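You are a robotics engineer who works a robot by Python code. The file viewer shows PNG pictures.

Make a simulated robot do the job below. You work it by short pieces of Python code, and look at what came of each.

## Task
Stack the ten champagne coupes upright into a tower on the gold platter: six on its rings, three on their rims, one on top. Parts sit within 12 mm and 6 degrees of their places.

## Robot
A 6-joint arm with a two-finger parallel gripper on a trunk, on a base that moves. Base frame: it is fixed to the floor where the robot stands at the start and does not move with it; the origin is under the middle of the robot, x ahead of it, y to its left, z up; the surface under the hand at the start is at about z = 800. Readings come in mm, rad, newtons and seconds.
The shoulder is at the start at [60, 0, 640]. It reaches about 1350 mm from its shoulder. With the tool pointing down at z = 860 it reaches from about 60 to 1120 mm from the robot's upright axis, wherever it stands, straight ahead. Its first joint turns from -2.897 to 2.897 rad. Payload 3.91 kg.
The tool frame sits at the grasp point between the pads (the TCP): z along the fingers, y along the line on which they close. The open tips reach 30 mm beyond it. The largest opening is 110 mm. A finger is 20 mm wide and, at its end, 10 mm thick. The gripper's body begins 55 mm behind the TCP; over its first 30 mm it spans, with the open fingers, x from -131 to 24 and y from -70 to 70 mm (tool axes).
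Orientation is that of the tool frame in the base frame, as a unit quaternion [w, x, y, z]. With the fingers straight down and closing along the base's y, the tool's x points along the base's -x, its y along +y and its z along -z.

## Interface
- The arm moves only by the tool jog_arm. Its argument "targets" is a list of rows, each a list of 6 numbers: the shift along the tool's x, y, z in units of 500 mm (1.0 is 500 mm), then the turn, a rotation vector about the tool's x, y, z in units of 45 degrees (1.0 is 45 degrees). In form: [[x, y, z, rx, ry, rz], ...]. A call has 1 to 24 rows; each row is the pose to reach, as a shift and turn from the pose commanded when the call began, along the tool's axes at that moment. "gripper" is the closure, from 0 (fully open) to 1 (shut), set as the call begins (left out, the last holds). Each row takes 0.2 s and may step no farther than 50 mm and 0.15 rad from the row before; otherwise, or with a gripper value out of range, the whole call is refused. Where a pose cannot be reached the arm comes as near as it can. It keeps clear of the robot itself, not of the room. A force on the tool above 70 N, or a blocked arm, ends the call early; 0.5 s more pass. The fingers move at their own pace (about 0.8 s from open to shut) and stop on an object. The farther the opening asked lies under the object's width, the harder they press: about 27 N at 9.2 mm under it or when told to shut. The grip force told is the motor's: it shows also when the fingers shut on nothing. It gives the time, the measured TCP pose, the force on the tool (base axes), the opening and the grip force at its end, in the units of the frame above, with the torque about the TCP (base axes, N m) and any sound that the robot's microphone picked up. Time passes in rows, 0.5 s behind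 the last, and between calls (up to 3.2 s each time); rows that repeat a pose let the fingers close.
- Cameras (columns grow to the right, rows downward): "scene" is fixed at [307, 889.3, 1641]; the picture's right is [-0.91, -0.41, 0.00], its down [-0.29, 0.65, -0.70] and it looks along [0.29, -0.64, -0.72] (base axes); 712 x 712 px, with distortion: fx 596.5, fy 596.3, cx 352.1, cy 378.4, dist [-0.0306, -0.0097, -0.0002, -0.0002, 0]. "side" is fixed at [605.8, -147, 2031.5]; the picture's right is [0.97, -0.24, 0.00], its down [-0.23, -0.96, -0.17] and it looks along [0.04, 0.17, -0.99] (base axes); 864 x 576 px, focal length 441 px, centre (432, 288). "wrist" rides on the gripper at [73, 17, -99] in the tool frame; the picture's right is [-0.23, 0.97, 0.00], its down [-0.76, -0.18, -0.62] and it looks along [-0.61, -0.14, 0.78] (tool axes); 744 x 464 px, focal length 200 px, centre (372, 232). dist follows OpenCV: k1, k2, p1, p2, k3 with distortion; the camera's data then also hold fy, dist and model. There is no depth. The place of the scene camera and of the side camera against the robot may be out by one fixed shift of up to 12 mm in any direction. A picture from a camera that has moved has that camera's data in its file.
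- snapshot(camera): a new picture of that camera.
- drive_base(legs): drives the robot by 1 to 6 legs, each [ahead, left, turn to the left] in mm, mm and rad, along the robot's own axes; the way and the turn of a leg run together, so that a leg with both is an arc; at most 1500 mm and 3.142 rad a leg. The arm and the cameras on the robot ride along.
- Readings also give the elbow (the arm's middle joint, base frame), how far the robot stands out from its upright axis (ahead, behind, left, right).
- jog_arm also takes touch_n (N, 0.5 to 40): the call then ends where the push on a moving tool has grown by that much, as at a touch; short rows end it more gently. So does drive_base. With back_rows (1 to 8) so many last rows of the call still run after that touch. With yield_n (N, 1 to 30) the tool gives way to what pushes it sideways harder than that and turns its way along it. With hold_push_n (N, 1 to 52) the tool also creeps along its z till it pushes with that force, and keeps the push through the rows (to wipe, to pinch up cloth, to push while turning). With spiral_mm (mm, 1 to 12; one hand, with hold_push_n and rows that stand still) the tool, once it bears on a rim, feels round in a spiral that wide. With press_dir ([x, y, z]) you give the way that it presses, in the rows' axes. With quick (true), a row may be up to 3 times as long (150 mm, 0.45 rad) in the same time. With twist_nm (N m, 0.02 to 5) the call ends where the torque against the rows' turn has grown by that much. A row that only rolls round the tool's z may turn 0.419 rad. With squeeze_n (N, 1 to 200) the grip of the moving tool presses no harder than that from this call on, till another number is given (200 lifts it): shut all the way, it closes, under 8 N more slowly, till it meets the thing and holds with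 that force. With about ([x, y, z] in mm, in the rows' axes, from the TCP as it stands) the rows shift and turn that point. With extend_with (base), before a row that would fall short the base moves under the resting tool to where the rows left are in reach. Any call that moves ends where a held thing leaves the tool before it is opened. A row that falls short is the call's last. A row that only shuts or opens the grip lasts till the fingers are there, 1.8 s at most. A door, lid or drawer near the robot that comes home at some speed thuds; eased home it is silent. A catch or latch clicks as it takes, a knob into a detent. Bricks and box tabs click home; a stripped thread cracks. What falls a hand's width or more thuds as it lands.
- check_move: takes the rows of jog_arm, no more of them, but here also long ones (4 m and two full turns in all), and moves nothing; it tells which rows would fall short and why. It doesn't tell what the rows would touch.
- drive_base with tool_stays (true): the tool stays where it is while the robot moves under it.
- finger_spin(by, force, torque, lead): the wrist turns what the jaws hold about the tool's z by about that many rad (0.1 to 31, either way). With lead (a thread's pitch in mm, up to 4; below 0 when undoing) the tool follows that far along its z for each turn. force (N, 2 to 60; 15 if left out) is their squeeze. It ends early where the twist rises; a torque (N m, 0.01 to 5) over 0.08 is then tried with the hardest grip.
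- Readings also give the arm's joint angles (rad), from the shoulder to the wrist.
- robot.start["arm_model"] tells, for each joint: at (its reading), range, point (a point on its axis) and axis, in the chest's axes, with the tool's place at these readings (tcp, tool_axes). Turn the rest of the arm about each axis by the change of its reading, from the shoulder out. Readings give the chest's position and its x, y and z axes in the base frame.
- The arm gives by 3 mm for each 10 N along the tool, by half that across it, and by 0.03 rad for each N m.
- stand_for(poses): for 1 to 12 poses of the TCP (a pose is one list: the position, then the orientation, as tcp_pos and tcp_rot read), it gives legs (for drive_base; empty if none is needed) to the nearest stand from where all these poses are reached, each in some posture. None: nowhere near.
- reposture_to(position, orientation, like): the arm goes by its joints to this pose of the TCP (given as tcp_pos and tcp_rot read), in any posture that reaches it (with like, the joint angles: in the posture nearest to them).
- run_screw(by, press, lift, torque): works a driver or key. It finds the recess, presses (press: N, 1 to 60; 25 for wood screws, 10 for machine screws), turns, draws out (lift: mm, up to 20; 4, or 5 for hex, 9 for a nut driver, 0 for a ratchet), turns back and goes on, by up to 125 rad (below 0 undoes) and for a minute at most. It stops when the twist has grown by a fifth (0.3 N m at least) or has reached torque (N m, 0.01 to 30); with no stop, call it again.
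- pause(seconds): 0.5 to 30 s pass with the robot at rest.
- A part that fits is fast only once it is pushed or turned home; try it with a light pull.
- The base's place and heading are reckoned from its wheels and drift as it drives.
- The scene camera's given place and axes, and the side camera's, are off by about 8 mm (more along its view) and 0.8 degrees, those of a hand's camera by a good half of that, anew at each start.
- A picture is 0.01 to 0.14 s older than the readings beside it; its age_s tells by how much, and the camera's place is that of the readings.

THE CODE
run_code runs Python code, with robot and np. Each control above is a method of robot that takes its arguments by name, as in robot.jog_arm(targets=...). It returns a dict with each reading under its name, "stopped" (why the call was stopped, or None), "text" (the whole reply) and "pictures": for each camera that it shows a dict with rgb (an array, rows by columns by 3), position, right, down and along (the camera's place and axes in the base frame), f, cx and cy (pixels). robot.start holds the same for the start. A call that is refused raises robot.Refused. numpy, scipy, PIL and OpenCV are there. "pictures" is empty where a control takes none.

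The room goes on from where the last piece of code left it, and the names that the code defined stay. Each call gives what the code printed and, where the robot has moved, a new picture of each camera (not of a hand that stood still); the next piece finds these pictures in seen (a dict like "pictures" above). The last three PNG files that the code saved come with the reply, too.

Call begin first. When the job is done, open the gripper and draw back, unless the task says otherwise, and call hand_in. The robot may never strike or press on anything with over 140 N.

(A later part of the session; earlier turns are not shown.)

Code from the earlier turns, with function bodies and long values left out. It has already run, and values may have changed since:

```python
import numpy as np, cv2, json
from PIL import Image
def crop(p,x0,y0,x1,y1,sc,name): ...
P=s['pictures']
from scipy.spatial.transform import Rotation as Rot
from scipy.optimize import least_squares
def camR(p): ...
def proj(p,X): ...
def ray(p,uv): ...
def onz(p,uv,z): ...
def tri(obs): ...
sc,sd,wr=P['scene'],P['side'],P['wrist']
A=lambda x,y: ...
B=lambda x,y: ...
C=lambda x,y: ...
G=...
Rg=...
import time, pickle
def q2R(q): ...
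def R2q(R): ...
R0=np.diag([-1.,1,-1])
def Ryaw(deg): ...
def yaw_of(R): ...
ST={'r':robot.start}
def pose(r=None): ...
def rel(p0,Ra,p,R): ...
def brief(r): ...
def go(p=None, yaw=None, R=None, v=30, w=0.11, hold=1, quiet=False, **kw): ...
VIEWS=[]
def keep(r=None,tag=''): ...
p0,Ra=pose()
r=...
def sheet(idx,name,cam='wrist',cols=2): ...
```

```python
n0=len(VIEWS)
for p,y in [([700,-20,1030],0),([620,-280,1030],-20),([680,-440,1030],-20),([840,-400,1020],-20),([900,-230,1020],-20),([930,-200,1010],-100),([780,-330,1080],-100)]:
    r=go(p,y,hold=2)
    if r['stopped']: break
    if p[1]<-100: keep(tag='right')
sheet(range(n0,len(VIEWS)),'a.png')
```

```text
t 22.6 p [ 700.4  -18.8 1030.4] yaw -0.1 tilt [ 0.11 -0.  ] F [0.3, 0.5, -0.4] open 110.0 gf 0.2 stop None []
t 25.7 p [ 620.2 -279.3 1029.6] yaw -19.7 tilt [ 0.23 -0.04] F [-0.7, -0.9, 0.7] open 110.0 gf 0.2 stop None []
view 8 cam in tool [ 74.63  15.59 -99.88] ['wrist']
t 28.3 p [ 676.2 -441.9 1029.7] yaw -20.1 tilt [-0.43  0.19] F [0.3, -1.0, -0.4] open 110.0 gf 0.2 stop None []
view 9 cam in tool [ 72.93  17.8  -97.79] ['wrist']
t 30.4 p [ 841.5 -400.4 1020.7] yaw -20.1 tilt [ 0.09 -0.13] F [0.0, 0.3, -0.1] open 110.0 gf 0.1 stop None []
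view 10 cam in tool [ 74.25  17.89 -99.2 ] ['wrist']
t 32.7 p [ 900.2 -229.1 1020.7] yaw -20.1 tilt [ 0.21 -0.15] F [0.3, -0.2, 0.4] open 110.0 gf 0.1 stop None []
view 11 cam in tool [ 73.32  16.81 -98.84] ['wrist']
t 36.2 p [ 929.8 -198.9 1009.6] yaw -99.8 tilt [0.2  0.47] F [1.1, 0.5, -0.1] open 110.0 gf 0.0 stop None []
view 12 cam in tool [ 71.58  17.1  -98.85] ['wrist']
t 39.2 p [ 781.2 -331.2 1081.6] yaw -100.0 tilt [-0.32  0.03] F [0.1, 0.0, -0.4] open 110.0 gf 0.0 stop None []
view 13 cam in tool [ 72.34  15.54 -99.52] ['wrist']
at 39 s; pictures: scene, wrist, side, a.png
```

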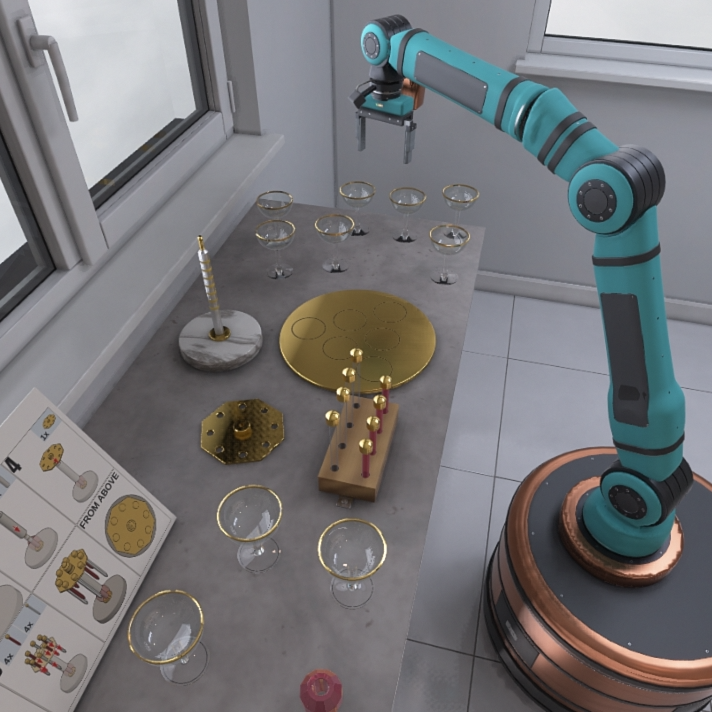

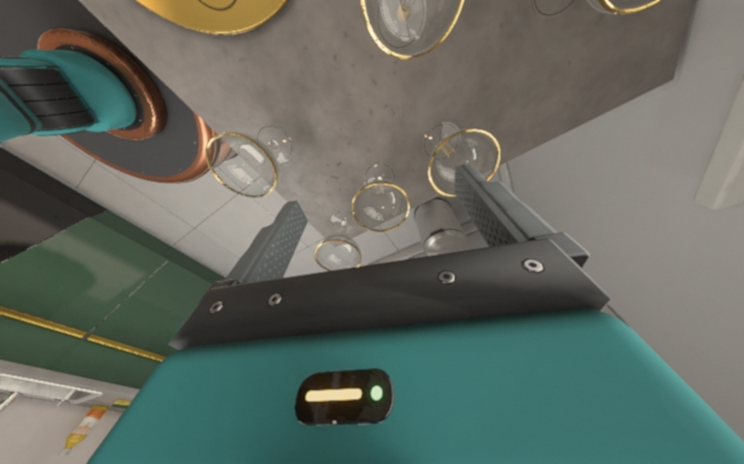

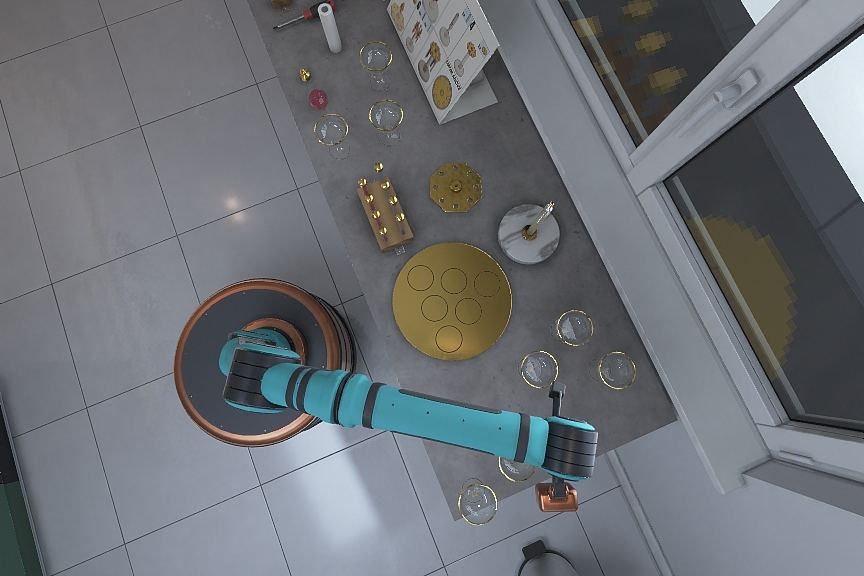

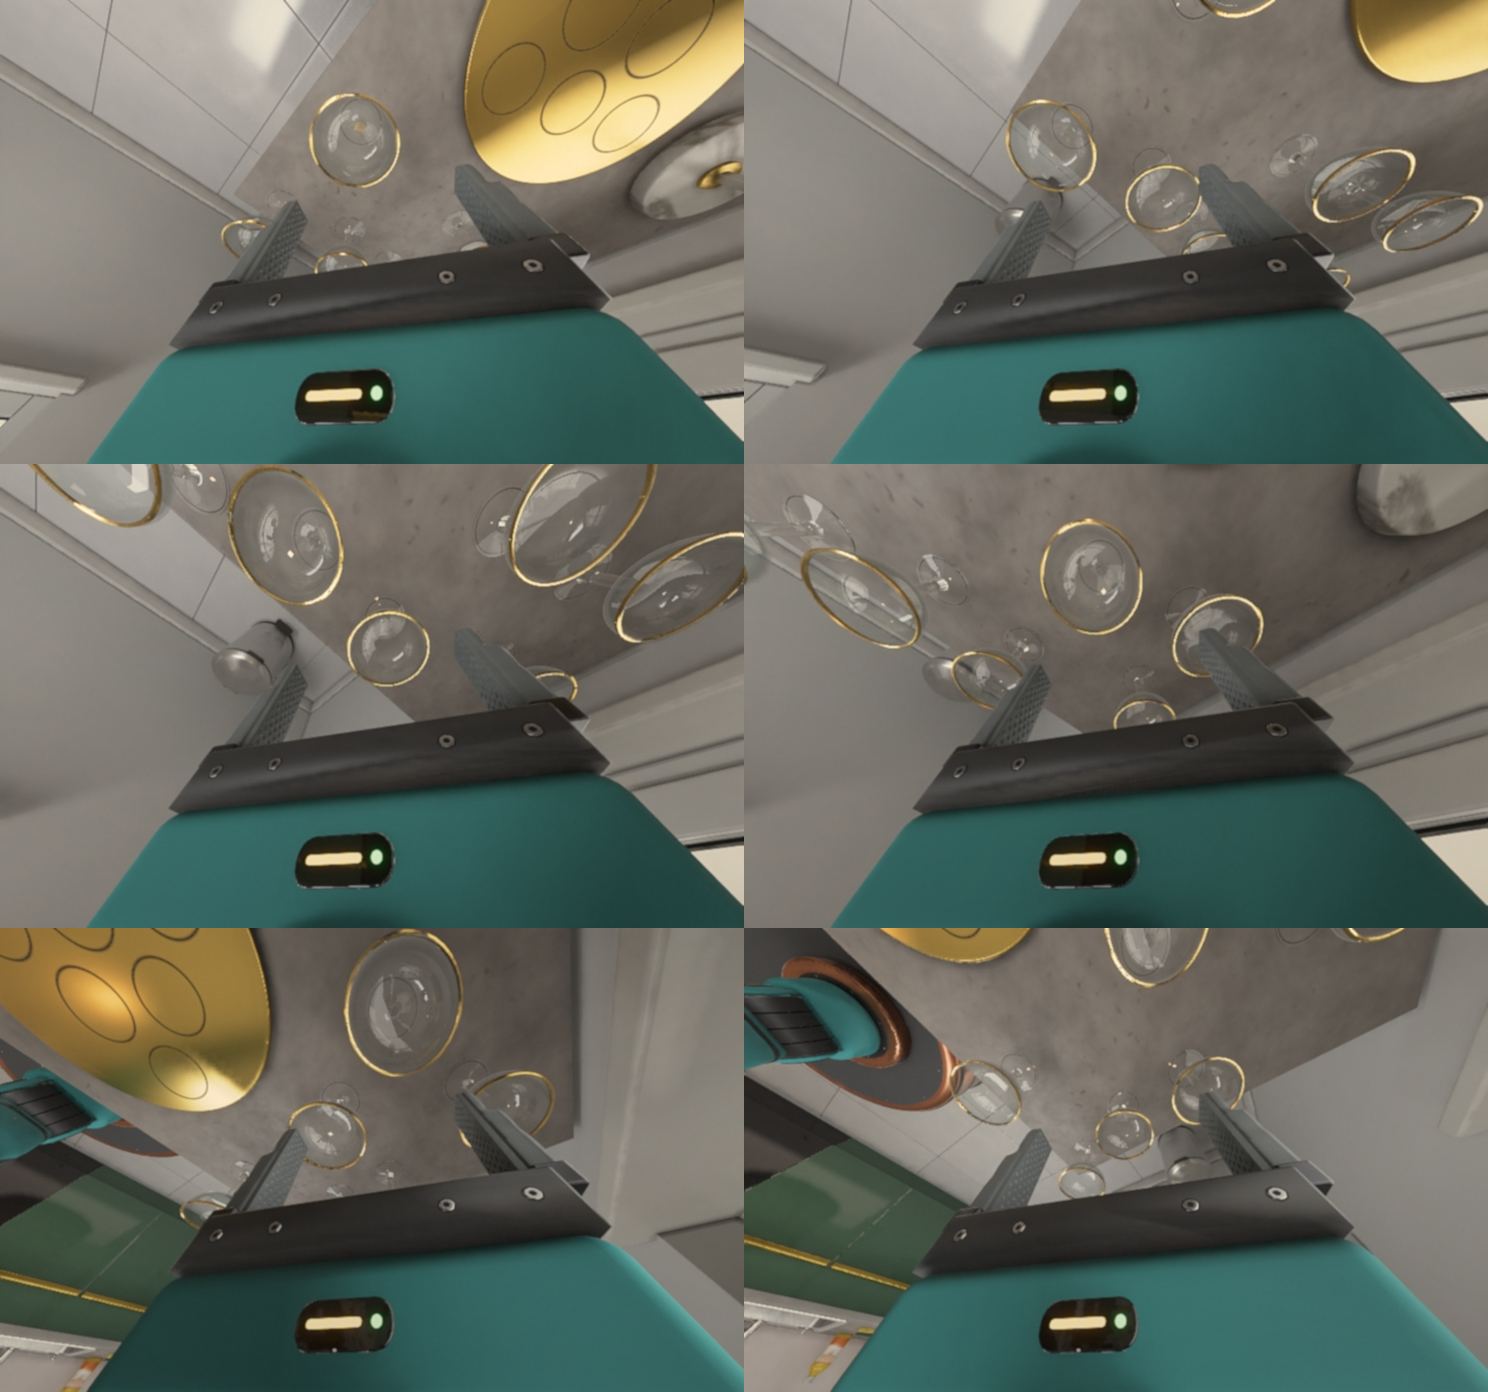

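```python
from scipy.ndimage import map_coordinates, gaussian_filter
def circ(c,r,n=72,nrm=None):
    t=np.linspace(0,2*np.pi,n,endpoint=False)
    if nrm is None: e1,e2=np.array([1.,0,0]),np.array([0,1.,0])
    else:
        nrm=np.array(nrm)/np.linalg.norm(nrm);e1=np.cross([0,1,0],nrm);e1/=np.linalg.norm(e1);e2=np.cross(nrm,e1)
    return np.array(c)+r*(np.outer(np.cos(t),e1)+np.outer(np.sin(t),e2))
def feat(rgb,kind):
    f=rgb.astype(float)
    if kind=='ring':
        g=np.log(f.mean(2)+10); return np.clip(gaussian_filter(g,3)-gaussian_filter(g,0.7),0,None)*100
    g=(f[...,0]*.6+f[...,1]*.4-f[...,2]); return gaussian_filter(g,0.6)
GM=np.zeros((464,744),np.uint8)
cv2.fillPoly(GM,[np.array([[80,464],[165,345],[200,290],[225,278],[255,228],[290,197],[300,199],[311,222],[288,274],[485,243],[452,195],[452,163],[472,161],[490,178],[508,181],[555,228],[590,250],[614,298],[744,425],[744,464]])],1)
def valid(p,uv,mask=None):
    h,w=p['rgb'].shape[:2]
    ok=(uv[:,0]>3)&(uv[:,0]<w-4)&(uv[:,1]>3)&(uv[:,1]<h-4)
    if w==744:
        m=GM if mask is None else mask
        ok[ok]&=m[uv[ok,1].round().astype(int),uv[ok,0].round().astype(int)]==0
    return ok
def detect(p,c,r,kind,search=0,half=3.5,n=72,mask=None,nrm=None,minresp=None):
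    key='F'+kind
    if key not in p: p[key]=feat(p['rgb'],kind)
    F=p[key];X=circ(c,r,n,nrm)
    if ((X-p['position'])@p['along']).min()<30: return np.zeros((0,2))
    uv=proj(p,X);ok=valid(p,uv,mask)
    if ok.sum()<n*.2: return np.zeros((0,2))
    tg=np.roll(uv,-1,0)-np.roll(uv,1,0);tg/=np.linalg.norm(tg,axis=1,keepdims=True);nn=np.c_[-tg[:,1],tg[:,0]]
    uv,nn=uv[ok],nn[ok]
    smp=lambda q:map_coordinates(F,[q[...,1],q[...,0]],order=1,mode='nearest')
    if search:
        best=(-1e9,)
        m=uv.mean(0)
        for s in(.94,.97,1,1.03,1.06):
          for dx in np.arange(-search,search+.1,1):
            for dy in np.arange(-search,search+.1,1):
                q=(uv-m)*s+m+[dx,dy];v=np.sqrt(np.clip(smp(q)-.5*(smp(q+4*nn)+smp(q-4*nn)),0,None)).mean()
                if v>best[0]:best=(v,q)
        uv=best[1]
    ts=np.arange(-half-3,half+3.01,.25)
    prof=smp(uv[:,None]+nn[:,None]*ts[None,:,None]);out=[]
    for i in range(len(uv)):
        pr=prof[i];inn=np.abs(ts)<=half;j=np.argmax(np.where(inn,pr,-1e9))
        if abs(ts[j])>half-.3: continue
        base=max(pr[:j].min(),pr[j:].min());hgt=pr[j]-base
        if hgt<(minresp or (3 if kind=='ring' else 12)): continue
        th=base+.5*hgt;a=j;b=j
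        while a>0 and pr[a]>th:a-=1
        while b<len(ts)-1 and pr[b]>th:b+=1
        ta=ts[a]+.25*(th-pr[a])/(pr[a+1]-pr[a]+1e-9);tb=ts[b]-.25*(th-pr[b])/(pr[b-1]-pr[b]+1e-9)
        out.append(uv[i]+nn[i]*(ta+tb)/2)
    return np.array(out).reshape(-1,2)
def cres(p,uv,c,r,nrm=None):
    # pixel-ish distance of points to the projected circle
    nrm=np.array([0,0,1.]) if nrm is None else np.array(nrm)/np.linalg.norm(nrm)
    def g(q):
        d=ray(p,q);t=((c-p['position'])@nrm)/(d@nrm);return np.linalg.norm(p['position']+d*t[:,None]-c,axis=1)-r
    e=g(uv);gx=g(uv+[.5,0])-e;gy=g(uv+[0,.5])-e
    return e/(2*np.hypot(gx,gy)+1e-9)
RING={k:tri([(sc,a),(sd,b)])[0] for k,(a,b) in Rg.items()}
RIM={k:tri([(sc,a),(sd,b)])[0] for k,(a,b) in G.items()}
def overlay(p,circles,pts=(),scale=1):
    im=cv2.resize(p['rgb'],None,fx=scale,fy=scale,interpolation=cv2.INTER_CUBIC)
    for c,r in circles:
        X=circ(c,r)
        if ((X-p['position'])@p['along']).min()<20: continue
        cv2.polylines(im,[np.clip(((proj(p,X)+.5)*scale-.5)*16,-1e6,1e6).astype(np.int32)],True,(0,255,0),1,cv2.LINE_AA,4)
    for q in pts:
        for u in q: cv2.circle(im,tuple((((u+.5)*scale-.5)).round().astype(int)),1,(255,0,0),-1)
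    return im
def grid(ims,name,cols=2):
    ims=list(ims)
    while len(ims)%cols: ims.append(ims[0]*0)
    Image.fromarray(np.vstack([np.hstack(ims[i:i+cols]) for i in range(0,len(ims),cols)])).save(name)
grid([overlay(VIEWS[i]['pics']['wrist'],[(c,37) for c in RING.values()]+[(c,46) for c in RIM.values()]) for i in (1,3,5,8,11,12)],'a.png')
```

```text
at 39 s; pictures: a.png
```

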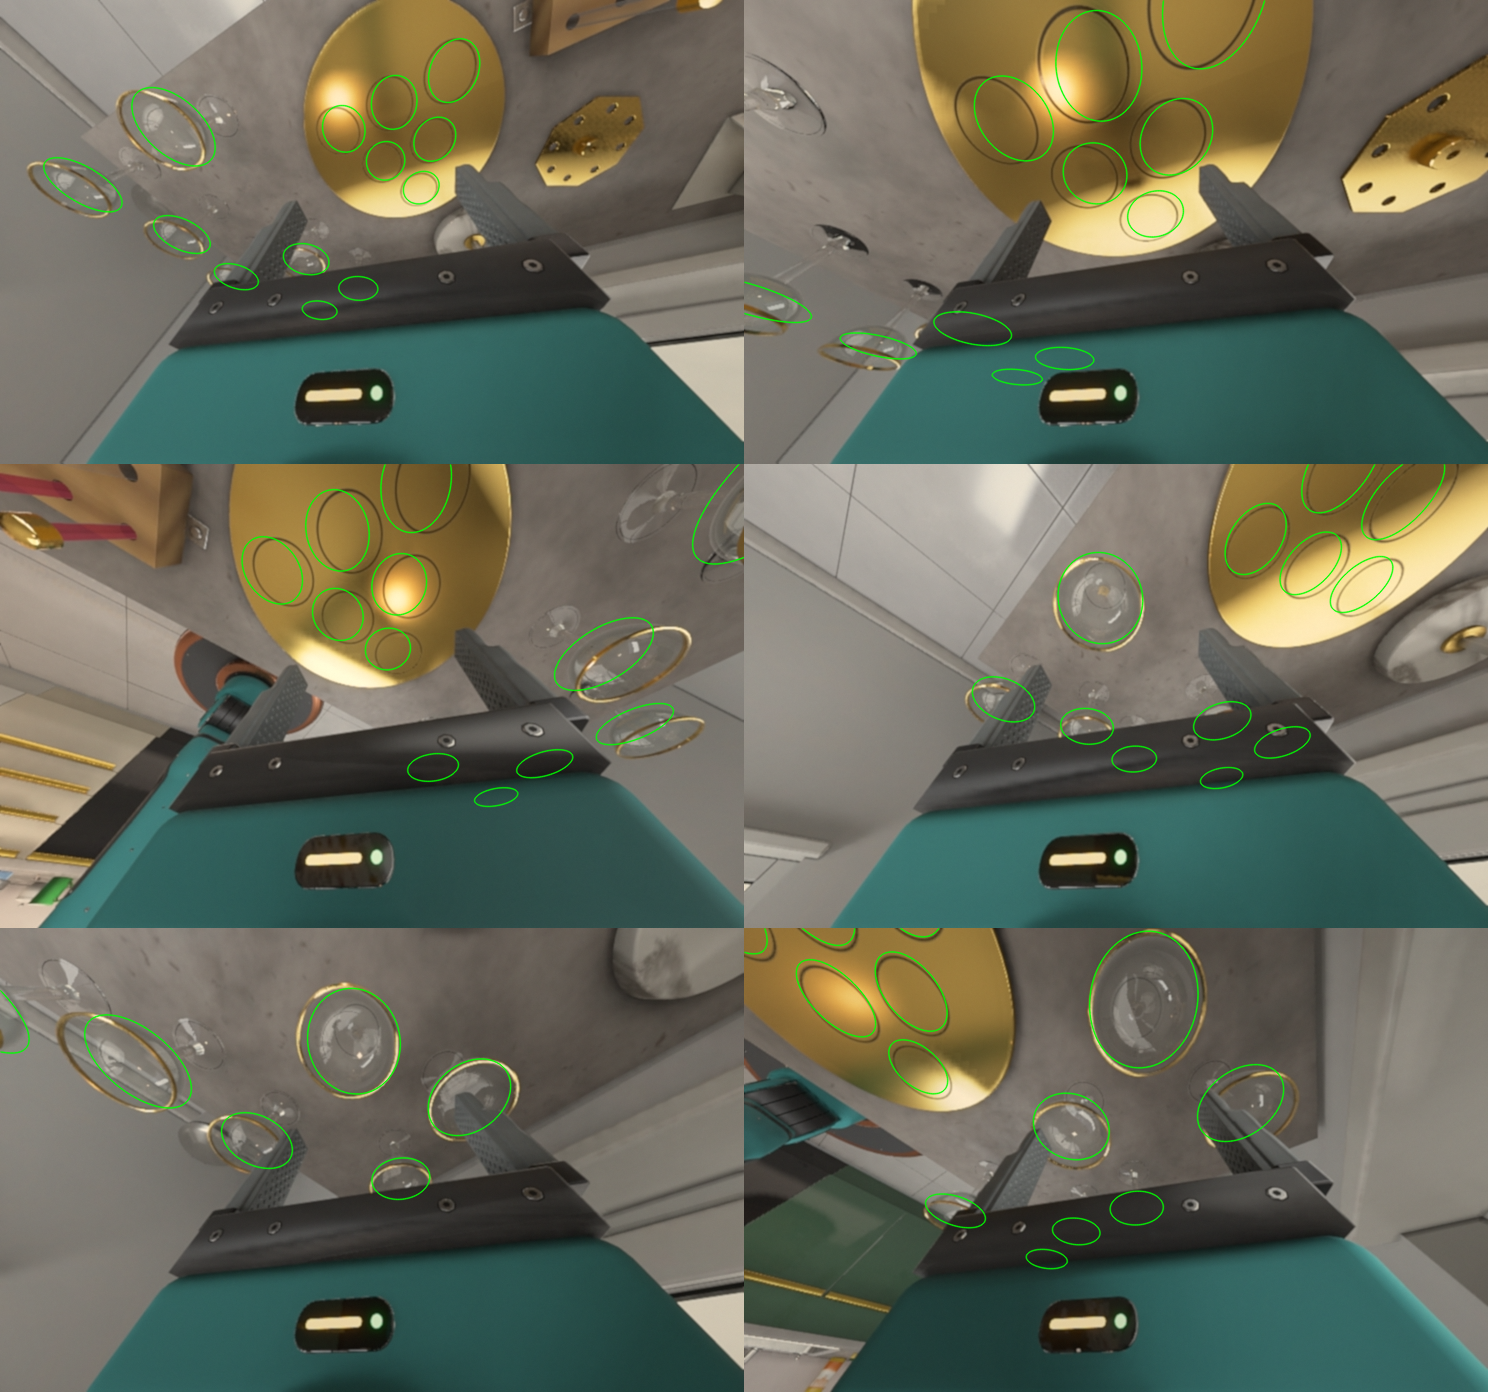

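```python
def corr(p,x):
    # x: shift (cam axes, mm), rotation (cam axes, deg)
    q=p.copy();R=camR(p)
    q['position']=p['position']+R.T@x[:3]
    R2=(R.T@Rot.from_rotvec(np.radians(x[3:6])).as_matrix()).T
    q['right'],q['down'],q['along']=R2
    return q
fixed={'scene':[P['scene'],seen['scene']],'side':[P['side'],seen['side']]}
SC0,SD0=seen['scene'],seen['side']
M={'w':np.zeros(6),'scene':np.zeros(6),'side':np.zeros(6),'rr':37.,'rg':46.,'zr':805.,'zg':911.,'df':0.}
RING={k:v[:2]+[-2,-7] for k,v in RING.items()};RIM={k:v[:2]+[-3,-5] for k,v in RIM.items()}
DV={i:np.zeros(6) for i in range(len(VIEWS))}
def wcam(i): return corr(corr(VIEWS[i]['pics']['wrist'],M['w']),DV[i])
def allcams():
    c={i:wcam(i) for i in DV}; c['scene']=corr(SC0,M['scene']);c['side']=corr(SD0,M['side']);return c
def circles():
    d={k:(np.r_[v,M['zr']],M['rr'],'ring') for k,v in RING.items()};d.update({k:(np.r_[v,M['zg']],M['rg'],'rim') for k,v in RIM.items()});return d
for v in VIEWS:
    for kd in('ring','rim'): v['pics']['wrist']['F'+kd]=feat(v['pics']['wrist']['rgb'],kd)
for p_ in(SC0,SD0):
    for kd in('ring','rim'): p_['F'+kd]=feat(p_['rgb'],kd)
def gather(search,half):
    O=[]
    for ci,p in allcams().items():
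        for k,(c,r,kd) in circles().items():
            if isinstance(ci,int) and np.linalg.norm(c-p['position'])>480: continue
            uv=detect(p,c,r,kd,search=search,half=half,n=48)
            if len(uv)>=14: O.append((ci,k,uv))
    return O
def pack(): return np.r_[M['w'],M['scene'],M['side'],M['rr'],M['rg'],M['zr'],M['zg'],np.ravel(list(RING.values())),np.ravel(list(RIM.values())),np.ravel(list(DV.values()))]
def unpack(x):
    M['w'],M['scene'],M['side']=x[:6],x[6:12],x[12:18];M['rr'],M['rg'],M['zr'],M['zg']=x[18:22];j=22
    for D,n in((RING,2),(RIM,2),(DV,6)):
        for k in D: D[k]=x[j:j+n].copy();j+=n
def BA(O,fs=.5):
    def f(x):
        unpack(x);cs=allcams();ci_=circles();res=[]
        for ci,k,uv in O:
            e=cres(cs[ci],uv,ci_[k][0],ci_[k][1]);e=e/fs;res.append(np.sign(e)*np.sqrt(np.log1p(e*e))*.5)
        res.append(M['w']/[4,4,4,.5,.5,.5]);res.append(M['scene']/[12,12,12,1,1,1]);res.append(M['side']/[12,12,12,1,1,1])
        for d in DV.values(): res.append(d/[.7,.7,.7,.15,.15,.15])
        return np.concatenate(res)
    s=least_squares(f,pack(),max_nfev=15,x_scale='jac');unpack(s.x);return s
t0=time.time()
O=gather(12,3);print(len(O),time.time()-t0);s=BA(O,3);print(M,time.time()-t0)
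```

```text
123 49.75905919075012
{'w': array([ 0.43,  4.67,  2.08, -0.44, -0.6 , -0.38]), 'scene': array([-4.32, -4.2 ,  7.24,  0.87, -0.05,  0.19]), 'side': array([ 0.25,  7.19,  9.01, -0.38,  0.  , -0.33]), 'rr': np.float64(35.885637084394716), 'rg': np.float64(43.98202460099038), 'zr': np.float64(811.3744240800468), 'zg': np.float64(915.637666034182), 'df': 0.0} 137.7911422252655
at 39 s; pictures: none, as the robot has not moved
```

```python
from scipy.sparse import lil_matrix
def ray(p,uv):
    uv=np.atleast_2d(uv).astype(float)
    x=(uv[:,0]-p['cx'])/p['f'];y=(uv[:,1]-p['cy'])/p.get('fy',p['f'])
    if 'dist' in p:
        K=np.array([[p['f'],0,p['cx']],[0,p.get('fy',p['f']),p['cy']],[0,0,1]])
        n=cv2.undistortPoints(uv.reshape(-1,1,2),K,np.array(p['dist'],float)).reshape(-1,2);x,y=n[:,0],n[:,1]
    R=p['Rm'] if 'Rm' in p else camR(p)
    r=np.stack([x,y,np.ones(len(x))],1)@R
    return r/np.linalg.norm(r,axis=1,keepdims=True)
def corr(p,x):
    q=p.copy();R=p['Rm'] if 'Rm' in p else camR(p)
    q['position']=p['position']+R.T@x[:3]
    R2=(R.T@cv2.Rodrigues(np.radians(x[3:6]))[0]).T
    q['right'],q['down'],q['along']=R2;q['Rm']=R2
    return q
def cres(p,uv,c,r,nrm=None):
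    nrm=np.array([0,0,1.]) if nrm is None else np.array(nrm)/np.linalg.norm(nrm)
    q=np.vstack([uv,uv+[.5,0],uv+[0,.5]])
    d=ray(p,q);t=((c-p['position'])@nrm)/(d@nrm);g=(np.linalg.norm(p['position']+d*t[:,None]-c,axis=1)-r).reshape(3,-1)
    return g[0]/(2*np.hypot(g[1]-g[0],g[2]-g[0])+1e-9)
def BA(O,fs=.5,it=8):
    keysR=list(RING);keysG=list(RIM);keysV=list(DV)
    oR=22;oG=oR+2*len(keysR);oV=oG+2*len(keysG)
    pri=np.zeros(len(pack()));pri[:18]=1/np.array([4,4,4,.5,.5,.5]+[12,12,12,1,1,1]*2);pri[oV:]=np.tile(1/np.array([.7,.7,.7,.15,.15,.15]),len(keysV))
    x=pack()
    for _ in range(it):
        unpack(x);H=np.diag(pri**2+1e-6);g=pri**2*x;cs=allcams();cc=circles();al=[]
        pert={}
        for ci in cs:
            pert[ci]=[corr(cs[ci],np.eye(6)[j]*.01) for j in range(6)]
        for ci,k,uv in O:
            c,r,kd=cc[k];e=cres(cs[ci],uv,c,r);al.append(e)
            J=np.zeros((len(e),len(x)))
            Jc=np.array([(cres(q,uv,c,r)-e)/.01 for q in pert[ci]]).T
            if ci=='scene':J[:,6:12]=Jc
            elif ci=='side':J[:,12:18]=Jc
            else: J[:,:6]=Jc;j=oV+6*keysV.index(ci);J[:,j:j+6]=Jc
            Jx=np.array([(cres(cs[ci],uv,c+np.eye(3)[j]*.01,r)-e)/.01 for j in range(3)]).T
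            Jr=(cres(cs[ci],uv,c,r+.01)-e)/.01
            if kd=='ring': j=oR+2*keysR.index(k);J[:,18]=Jr;J[:,20]=Jx[:,2]
            else: j=oG+2*keysG.index(k);J[:,19]=Jr;J[:,21]=Jx[:,2]
            J[:,j:j+2]=Jx[:,:2]
            w=1/(1+(e/fs)**2)/fs**2*.25
            H+=J.T@(J*w[:,None]);g+=J.T@(w*e)
        x=x-np.linalg.solve(H,g)
    unpack(x);al=np.concatenate(al);print('med abs res',np.median(np.abs(al)),len(al))
    return np.sqrt(np.diag(np.linalg.inv(H)))
t0=time.time()
for half,fs in((5,1.5),(3.5,.7),(2.5,.4)):
    O=gather(0,half);sg=BA(O,fs);print(len(O),time.time()-t0)
print(M);print(sg[:22]);print(RING);print(RIM)
for i in DV: print(i,DV[i])
cs=allcams()
grid([overlay(cs[i],[(c,r) for c,r,_ in circles().values()],[uv for ci,k,uv in O if ci==i]) for i in (1,3,5,10,11,12)],'a.png')
```

```text
med abs res 0.09987895451416473 4946
122 1.7695693969726562
med abs res 0.0840246626703044 4930
122 3.495636224746704
med abs res 0.07787862876526075 4961
123 5.6877663135528564
{'w': array([ 0.31,  4.74,  1.39, -0.53, -0.57, -0.37]), 'scene': array([-5.28, -1.98, 11.74,  1.03, -0.01,  0.19]), 'side': array([-3.9 , 12.16, 10.88, -0.16,  0.22, -0.4 ]), 'rr': np.float64(35.82615822286731), 'rg': np.float64(43.93730415011441), 'zr': np.float64(812.5202841375972), 'zg': np.float64(916.5772302193654), 'df': 0.0}
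[0.32 2.29 2.81 0.06 0.06 0.07 1.99 2.87 3.07 0.05 0.08 0.06 3.07 2.45 3.71 0.11 0.14 0.09 0.05 0.06 3.65 3.64]
{'r0': array([ 664.68, -102.64]), 'r1': array([734.51, -41.08]), 'r2': array([804.14,  20.5 ]), 'r3': array([646.24, -11.47]), 'r4': array([716.04,  50.11]), 'r5': array([627.78,  79.72])}
{'A': array([ 599.62, -292.12]), 'B': array([ 633.8, -496.5]), 'C': array([ 749.72, -426.41]), 'D': array([ 876.77, -406.18]), 'E': array([ 858.07, -230.58]), 'F': array([ 972.54, -152.89]), 'G': array([1044.46, -277.36]), 'H': array([482.61, 512.91]), 'I': array([636.11, 520.35]), 'J': array([646.54, 701.24])}
0 [-0.    0.16  0.42 -0.07 -0.03  0.04]
1 [-0.17 -0.43 -0.09  0.02 -0.01  0.02]
2 [-0.3  -0.37 -0.7   0.09  0.01 -0.07]
3 [ 0.55  1.23 -0.02 -0.12  0.04 -0.04]
4 [ 0.33  0.16 -0.15 -0.04  0.01  0.04]
5 [-0.14 -0.13  0.75 -0.04  0.05 -0.03]
6 [-0.59 -0.02  0.32 -0.04 -0.07  0.07]
7 [ 0.38  0.66 -0.05 -0.05  0.05 -0.11]
8 [ 0.03 -0.07  0.29  0.02  0.04 -0.01]
9 [-0.44 -0.13 -0.51  0.    0.04  0.11]
10 [-0.75  0.11  0.33 -0.03  0.    0.04]
11 [ 0.49 -0.34 -0.39  0.09 -0.17 -0.13]
12 [ 0.34 -0.17 -0.17  0.07 -0.05  0.06]
13 [ 0.28 -0.52  0.01  0.04  0.04 -0.03]
at 39 s; pictures: a.png
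```

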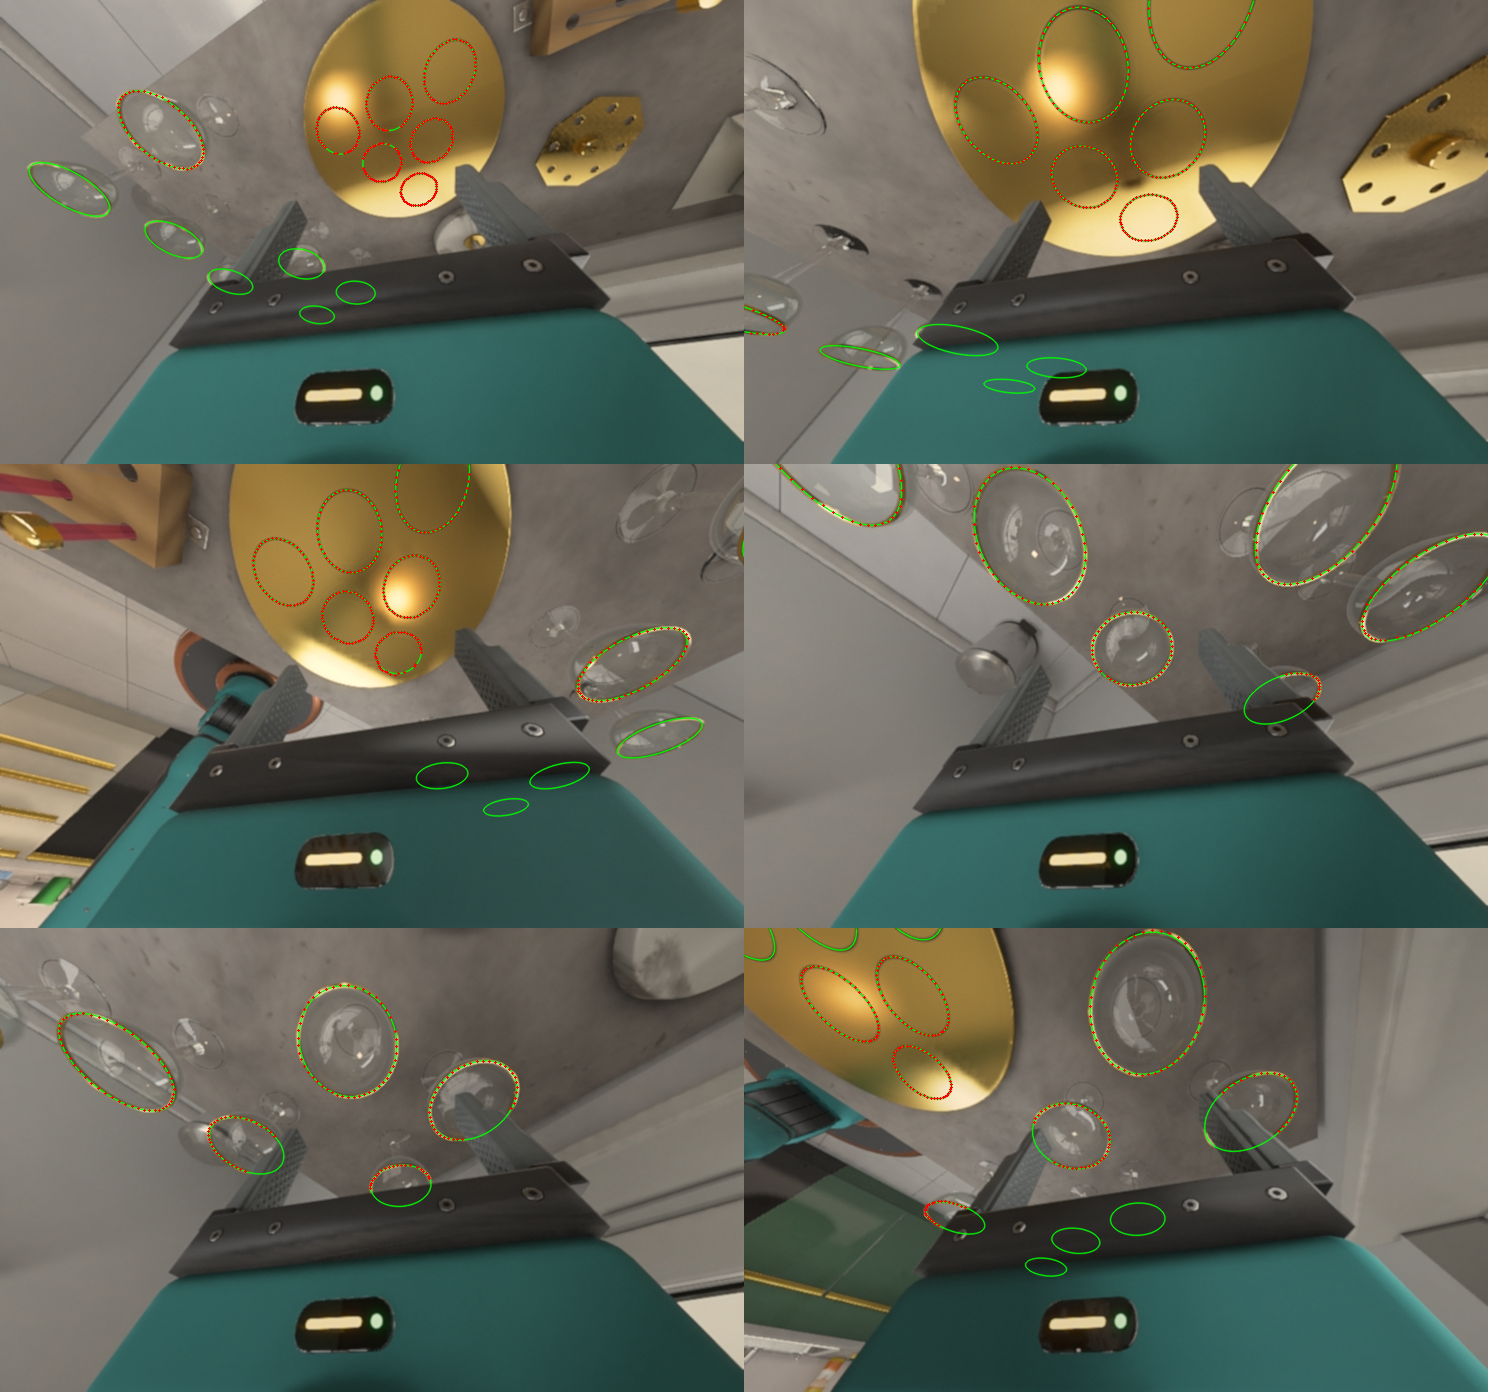

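```python
cp=np.array([v['R'].T@(v['pics']['wrist']['position']-v['p']) for v in VIEWS]);print(cp.mean(0),cp.std(0))
cr=Rot.from_matrix([(camR(v['pics']['wrist'])@v['R']) for v in VIEWS]);Rm=cr.mean();print((cr*Rm.inv()).as_rotvec(degrees=True).std(0))
W0=dict(position=cp.mean(0),Rm=Rm.as_matrix(),f=200.4,cx=372.,cy=232.);W0['right'],W0['down'],W0['along']=W0['Rm']
WT=corr(W0,M['w']);print(WT['position'],WT['Rm'])
# TCP as implied by adjusted camera vs. readings
for i,v in enumerate(VIEWS):
    c=wcam(i);Rt=c['Rm'].T@WT['Rm'];pt=c['position']-Rt@WT['position']
    print(i,pt,pt-v['p'],'tilt',np.degrees(Rt[:2,2]),np.degrees(v['R'][:2,2]),'yaw %.2f'%yaw_of(Rt))
im=np.mean([v['pics']['wrist']['rgb'] for v in VIEWS],0).astype(np.uint8)
S=5;x0,y0=220,140
big=cv2.resize(im[y0:310,x0:570],None,fx=S,fy=S,interpolation=cv2.INTER_CUBIC)
for sy in(-1,1):
    for z in(30,0):
        q=proj(WT,[[10,55*sy,z],[-10,55*sy,z],[-10,65*sy,z],[10,65*sy,z]])
        cv2.polylines(big,[(((q-[x0,y0])+.5)*S).astype(np.int32)],True,(0,255,0),1)
Image.fromarray(big).save('a.png')
crop(VIEWS[7]['pics']['wrist'],0,30,240,300,4,'b.png')
crop(VIEWS[3]['pics']['wrist'],0,200,220,400,5,'c.png')
```

```text
[ 73.68  17.01 -99.21] [0.99 0.76 0.74]
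[0.05 0.08 0.1 ]
[  69.16   16.27 -101.08] [[-0.23  0.97  0.01]
 [-0.76 -0.17 -0.63]
 [-0.61 -0.15  0.78]]
0 [ 669.83 -188.09 1080.32] [-0.77  0.11  1.02] tilt [-0.03  0.02] [-0.11  0.  ] yaw 0.05
1 [ 668.59  -39.53 1081.47] [-0.41  0.27  0.67] tilt [-0.16  0.05] [-0.11  0.  ] yaw 0.05
2 [ 719.75   -0.32 1001.16] [-0.15 -0.12  0.16] tilt [-0.21 -0.06] [-0.11  0.  ] yaw 0.02
3 [719.5    0.32 919.54] [-0.4   0.22  0.14] tilt [0.27 0.25] [0.23 0.23] yaw 0.07
4 [699.53 -20.21 959.86] [-0.17 -0.11 -0.74] tilt [0.22 0.02] [0.06 0.1 ] yaw -60.00
5 [690.31 -19.39 999.9 ] [-0.09 -0.59  0.3 ] tilt [-0.11 -0.28] [-0.08 -0.31] yaw -119.75
6 [701.02  -9.96 999.69] [-0.88 -0.06 -0.41] tilt [0.19 0.13] [0.31 0.27] yaw -30.06
7 [697.89 -20.75 980.74] [-1.01  1.05  0.64] tilt [-0.37 -0.27] [-0.34 -0.33] yaw 60.00
8 [ 618.91 -280.31 1029.94] [-1.29 -1.01  0.34] tilt [0.23 0.03] [ 0.23 -0.04] yaw -19.75
9 [ 676.63 -441.69 1028.69] [ 0.43  0.21 -1.01] tilt [-0.34  0.21] [-0.43  0.19] yaw -20.30
10 [ 841.05 -400.28 1020.51] [-0.45  0.12 -0.19] tilt [ 0.09 -0.15] [ 0.09 -0.13] yaw -20.22
11 [ 900.02 -228.79 1020.26] [-0.18  0.31 -0.44] tilt [ 0.04 -0.18] [ 0.21 -0.15] yaw -20.15
12 [ 929.63 -200.8  1009.27] [-0.17 -1.9  -0.33] tilt [-0.    0.53] [0.2  0.47] yaw -99.78
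13 [ 780.17 -332.08 1081.55] [-1.03 -0.88 -0.05] tilt [-0.18 -0.01] [-0.32  0.03] yaw -99.97
at 39 s; pictures: a.png, b.png, c.png
```

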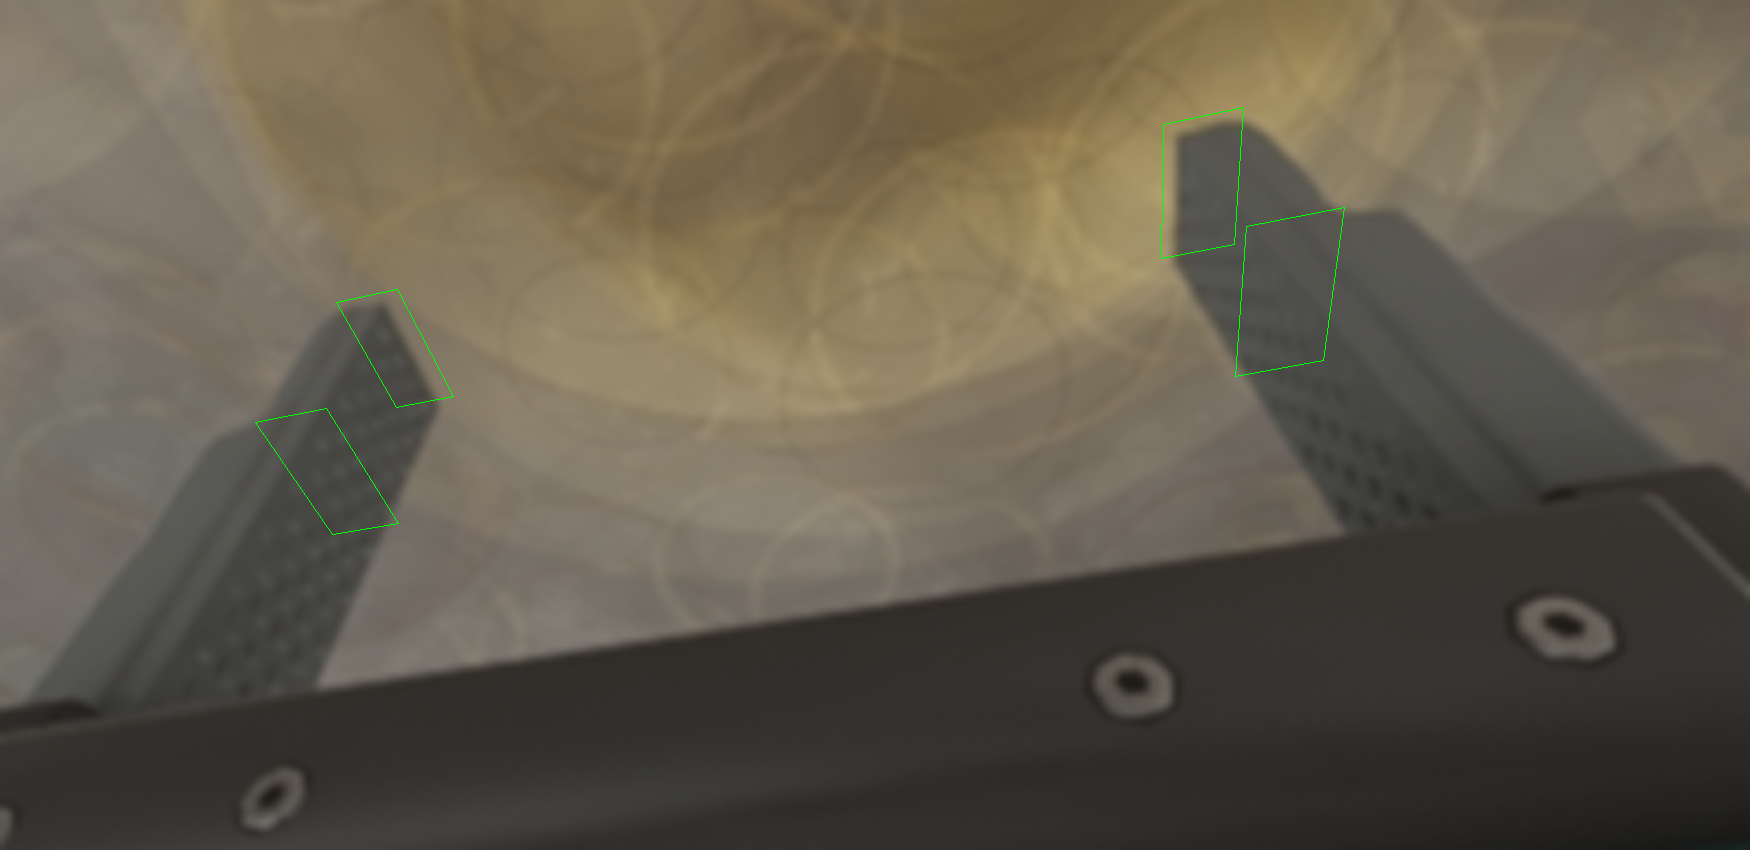

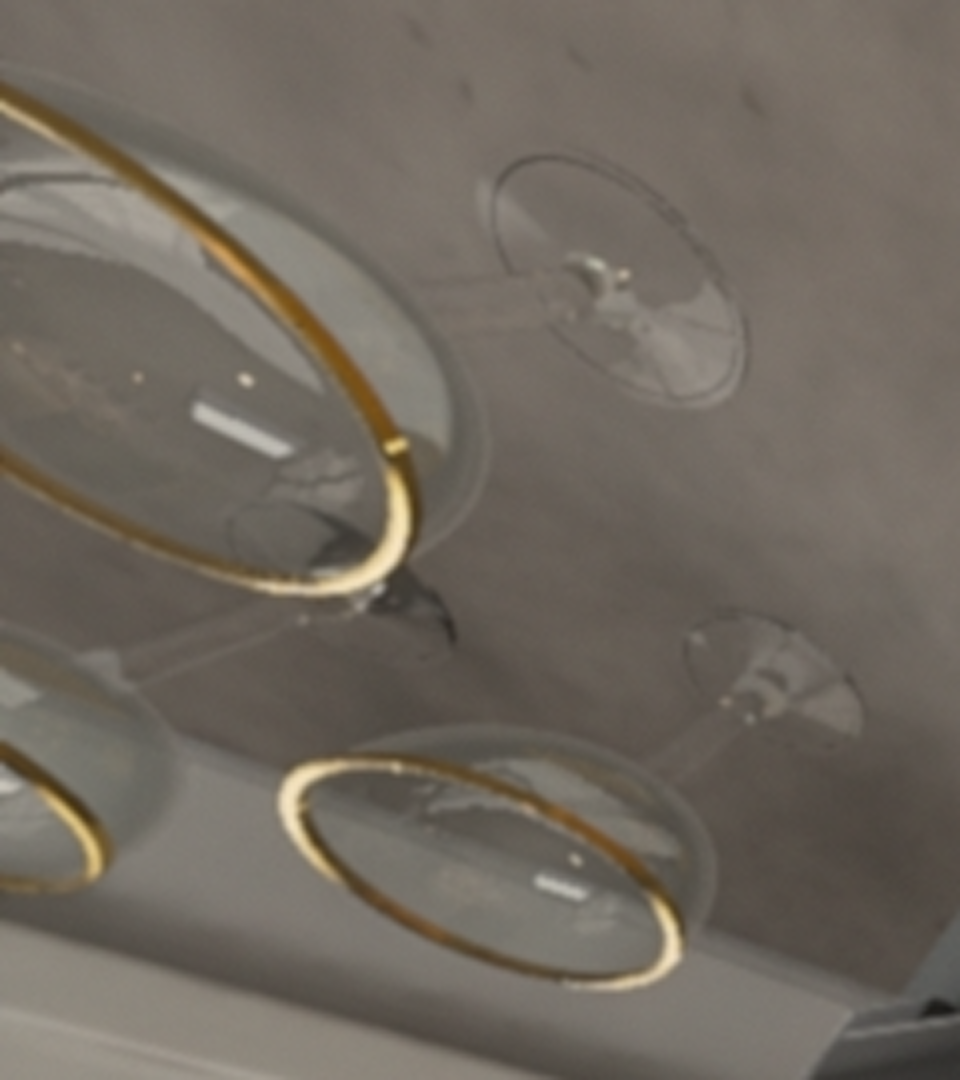

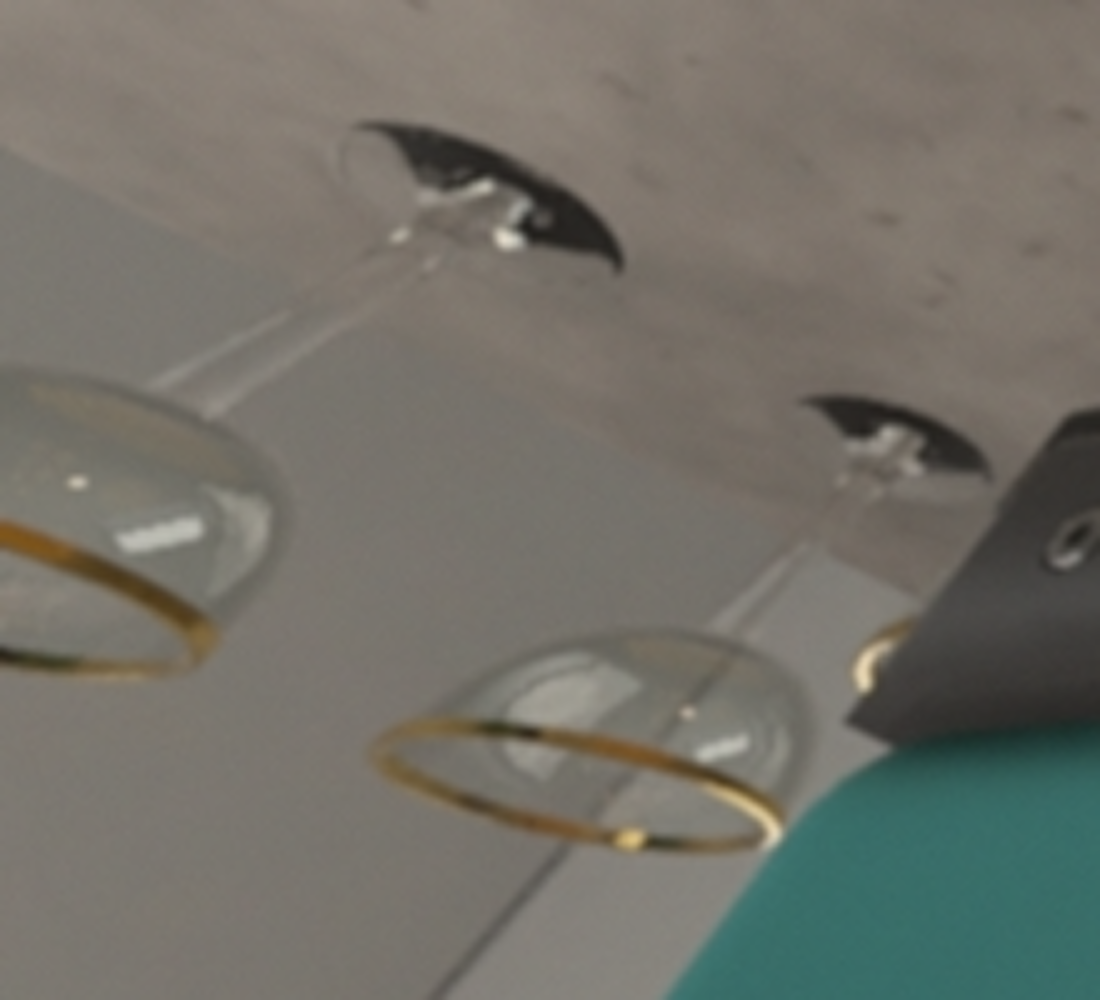

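```python
U=np.array([[385,303],[438,405],[1177,133],[1174,258]])/5-.5+[220,140]
X=np.array([[10,-55,30],[-10,-55,30],[10,55,30],[-10,55,30.]])
def f(d):
    q=WT.copy();q['position']=WT['position']+d;return (proj(q,X)-U).ravel()
s=least_squares(f,np.zeros(3));print('free',s.x,s.fun)
s=least_squares(lambda z:f(np.r_[0,0,z]),[0.]);print('z only',s.x,s.fun)
dz=s.x[0]
M['w'][:3]+=W0['Rm']@[0,0,dz];WT=corr(W0,M['w']);M['zr']-=dz;M['zg']-=dz
M['scene'][:3]+=camR(SC0)@[0,0,-dz];M['side'][:3]+=camR(SD0)@[0,0,-dz]
print(WT['position'],M['zr'],M['zg'])
cs=allcams();SC,SD=cs['scene'],cs['side']
print('rod top',tri([(SC,(199,237)),(SD,(552,204))]))
print('pins',tri([(SC,(356,353)),(SD,(406,231))]), tri([(SC,(385,380)),(SD,(383,231))]))
print('card corners',tri([(SC,(176,517)),(SD,(440,123))]),tri([(SC,(35,388)),(SD,(499,46))]))
print('sill',tri([(SC,(284,135)),(SD,(724,492))]))
print('table corner',tri([(SC,A(1020,268)),(SD,B(301,1203))]))
# feet
zt=803
ims=[]
for i,k,box in((7,'E',(100,50,210,150)),(2,'A',(70,40,180,140))):
    im=overlay(cs[i],[(np.r_[RIM[k],zt],32)],scale=6);ims.append(im[box[1]*6:box[3]*6,box[0]*6:box[2]*6])
im=overlay(SC,[(np.r_[RIM[k],zt],32) for k in 'HIJ'],scale=6)
ims.append(im[520*6:620*6,300*6:410*6]);ims.append(im[500*6:600*6,205*6:315*6])
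grid(ims,'a.png')
crop(SD,240,0,540,200,4,'b.png')
```

```text
free [-1.52 -0.09  5.07] [-0.43 -1.06  0.8   0.55 -0.1  -1.01 -0.18  1.64]
z only [3.37] [ 1.12 -0.42  2.06  0.82 -1.12  0.3  -1.1   2.4 ]
[ 69.16  16.27 -97.71] 809.1552388128624 913.2121848946307
rod top (array([ 954.96,  129.57, 1055.67]), [array([0.6, 0.2]), array([ 0.4, -0.3])])
pins (array([619.47, 180.94, 936.84]), [array([1.4, 0.2]), array([ 0.8, -0.5])]) (array([559.44, 200.91, 913.78]), [array([-0.1, -0. ]), array([-0.1,  0. ])])
card corners (array([789.56, 522.27, 804.11]), [array([-1.3, -0.3]), array([-0.5,  0.5])]) (array([ 938.16,  544.99, 1058.91]), [array([0.1, 0. ]), array([ 0., -0.])])
sill (array([1194.34, -600.55,  928.93]), [array([-0.8, -0.3]), array([-0.9,  0.5])])
table corner (array([ 570.2 , -556.87,  800.41]), [array([-0.3, -0. ]), array([-0.3,  0.2])])
at 39 s; pictures: a.png, b.png
```

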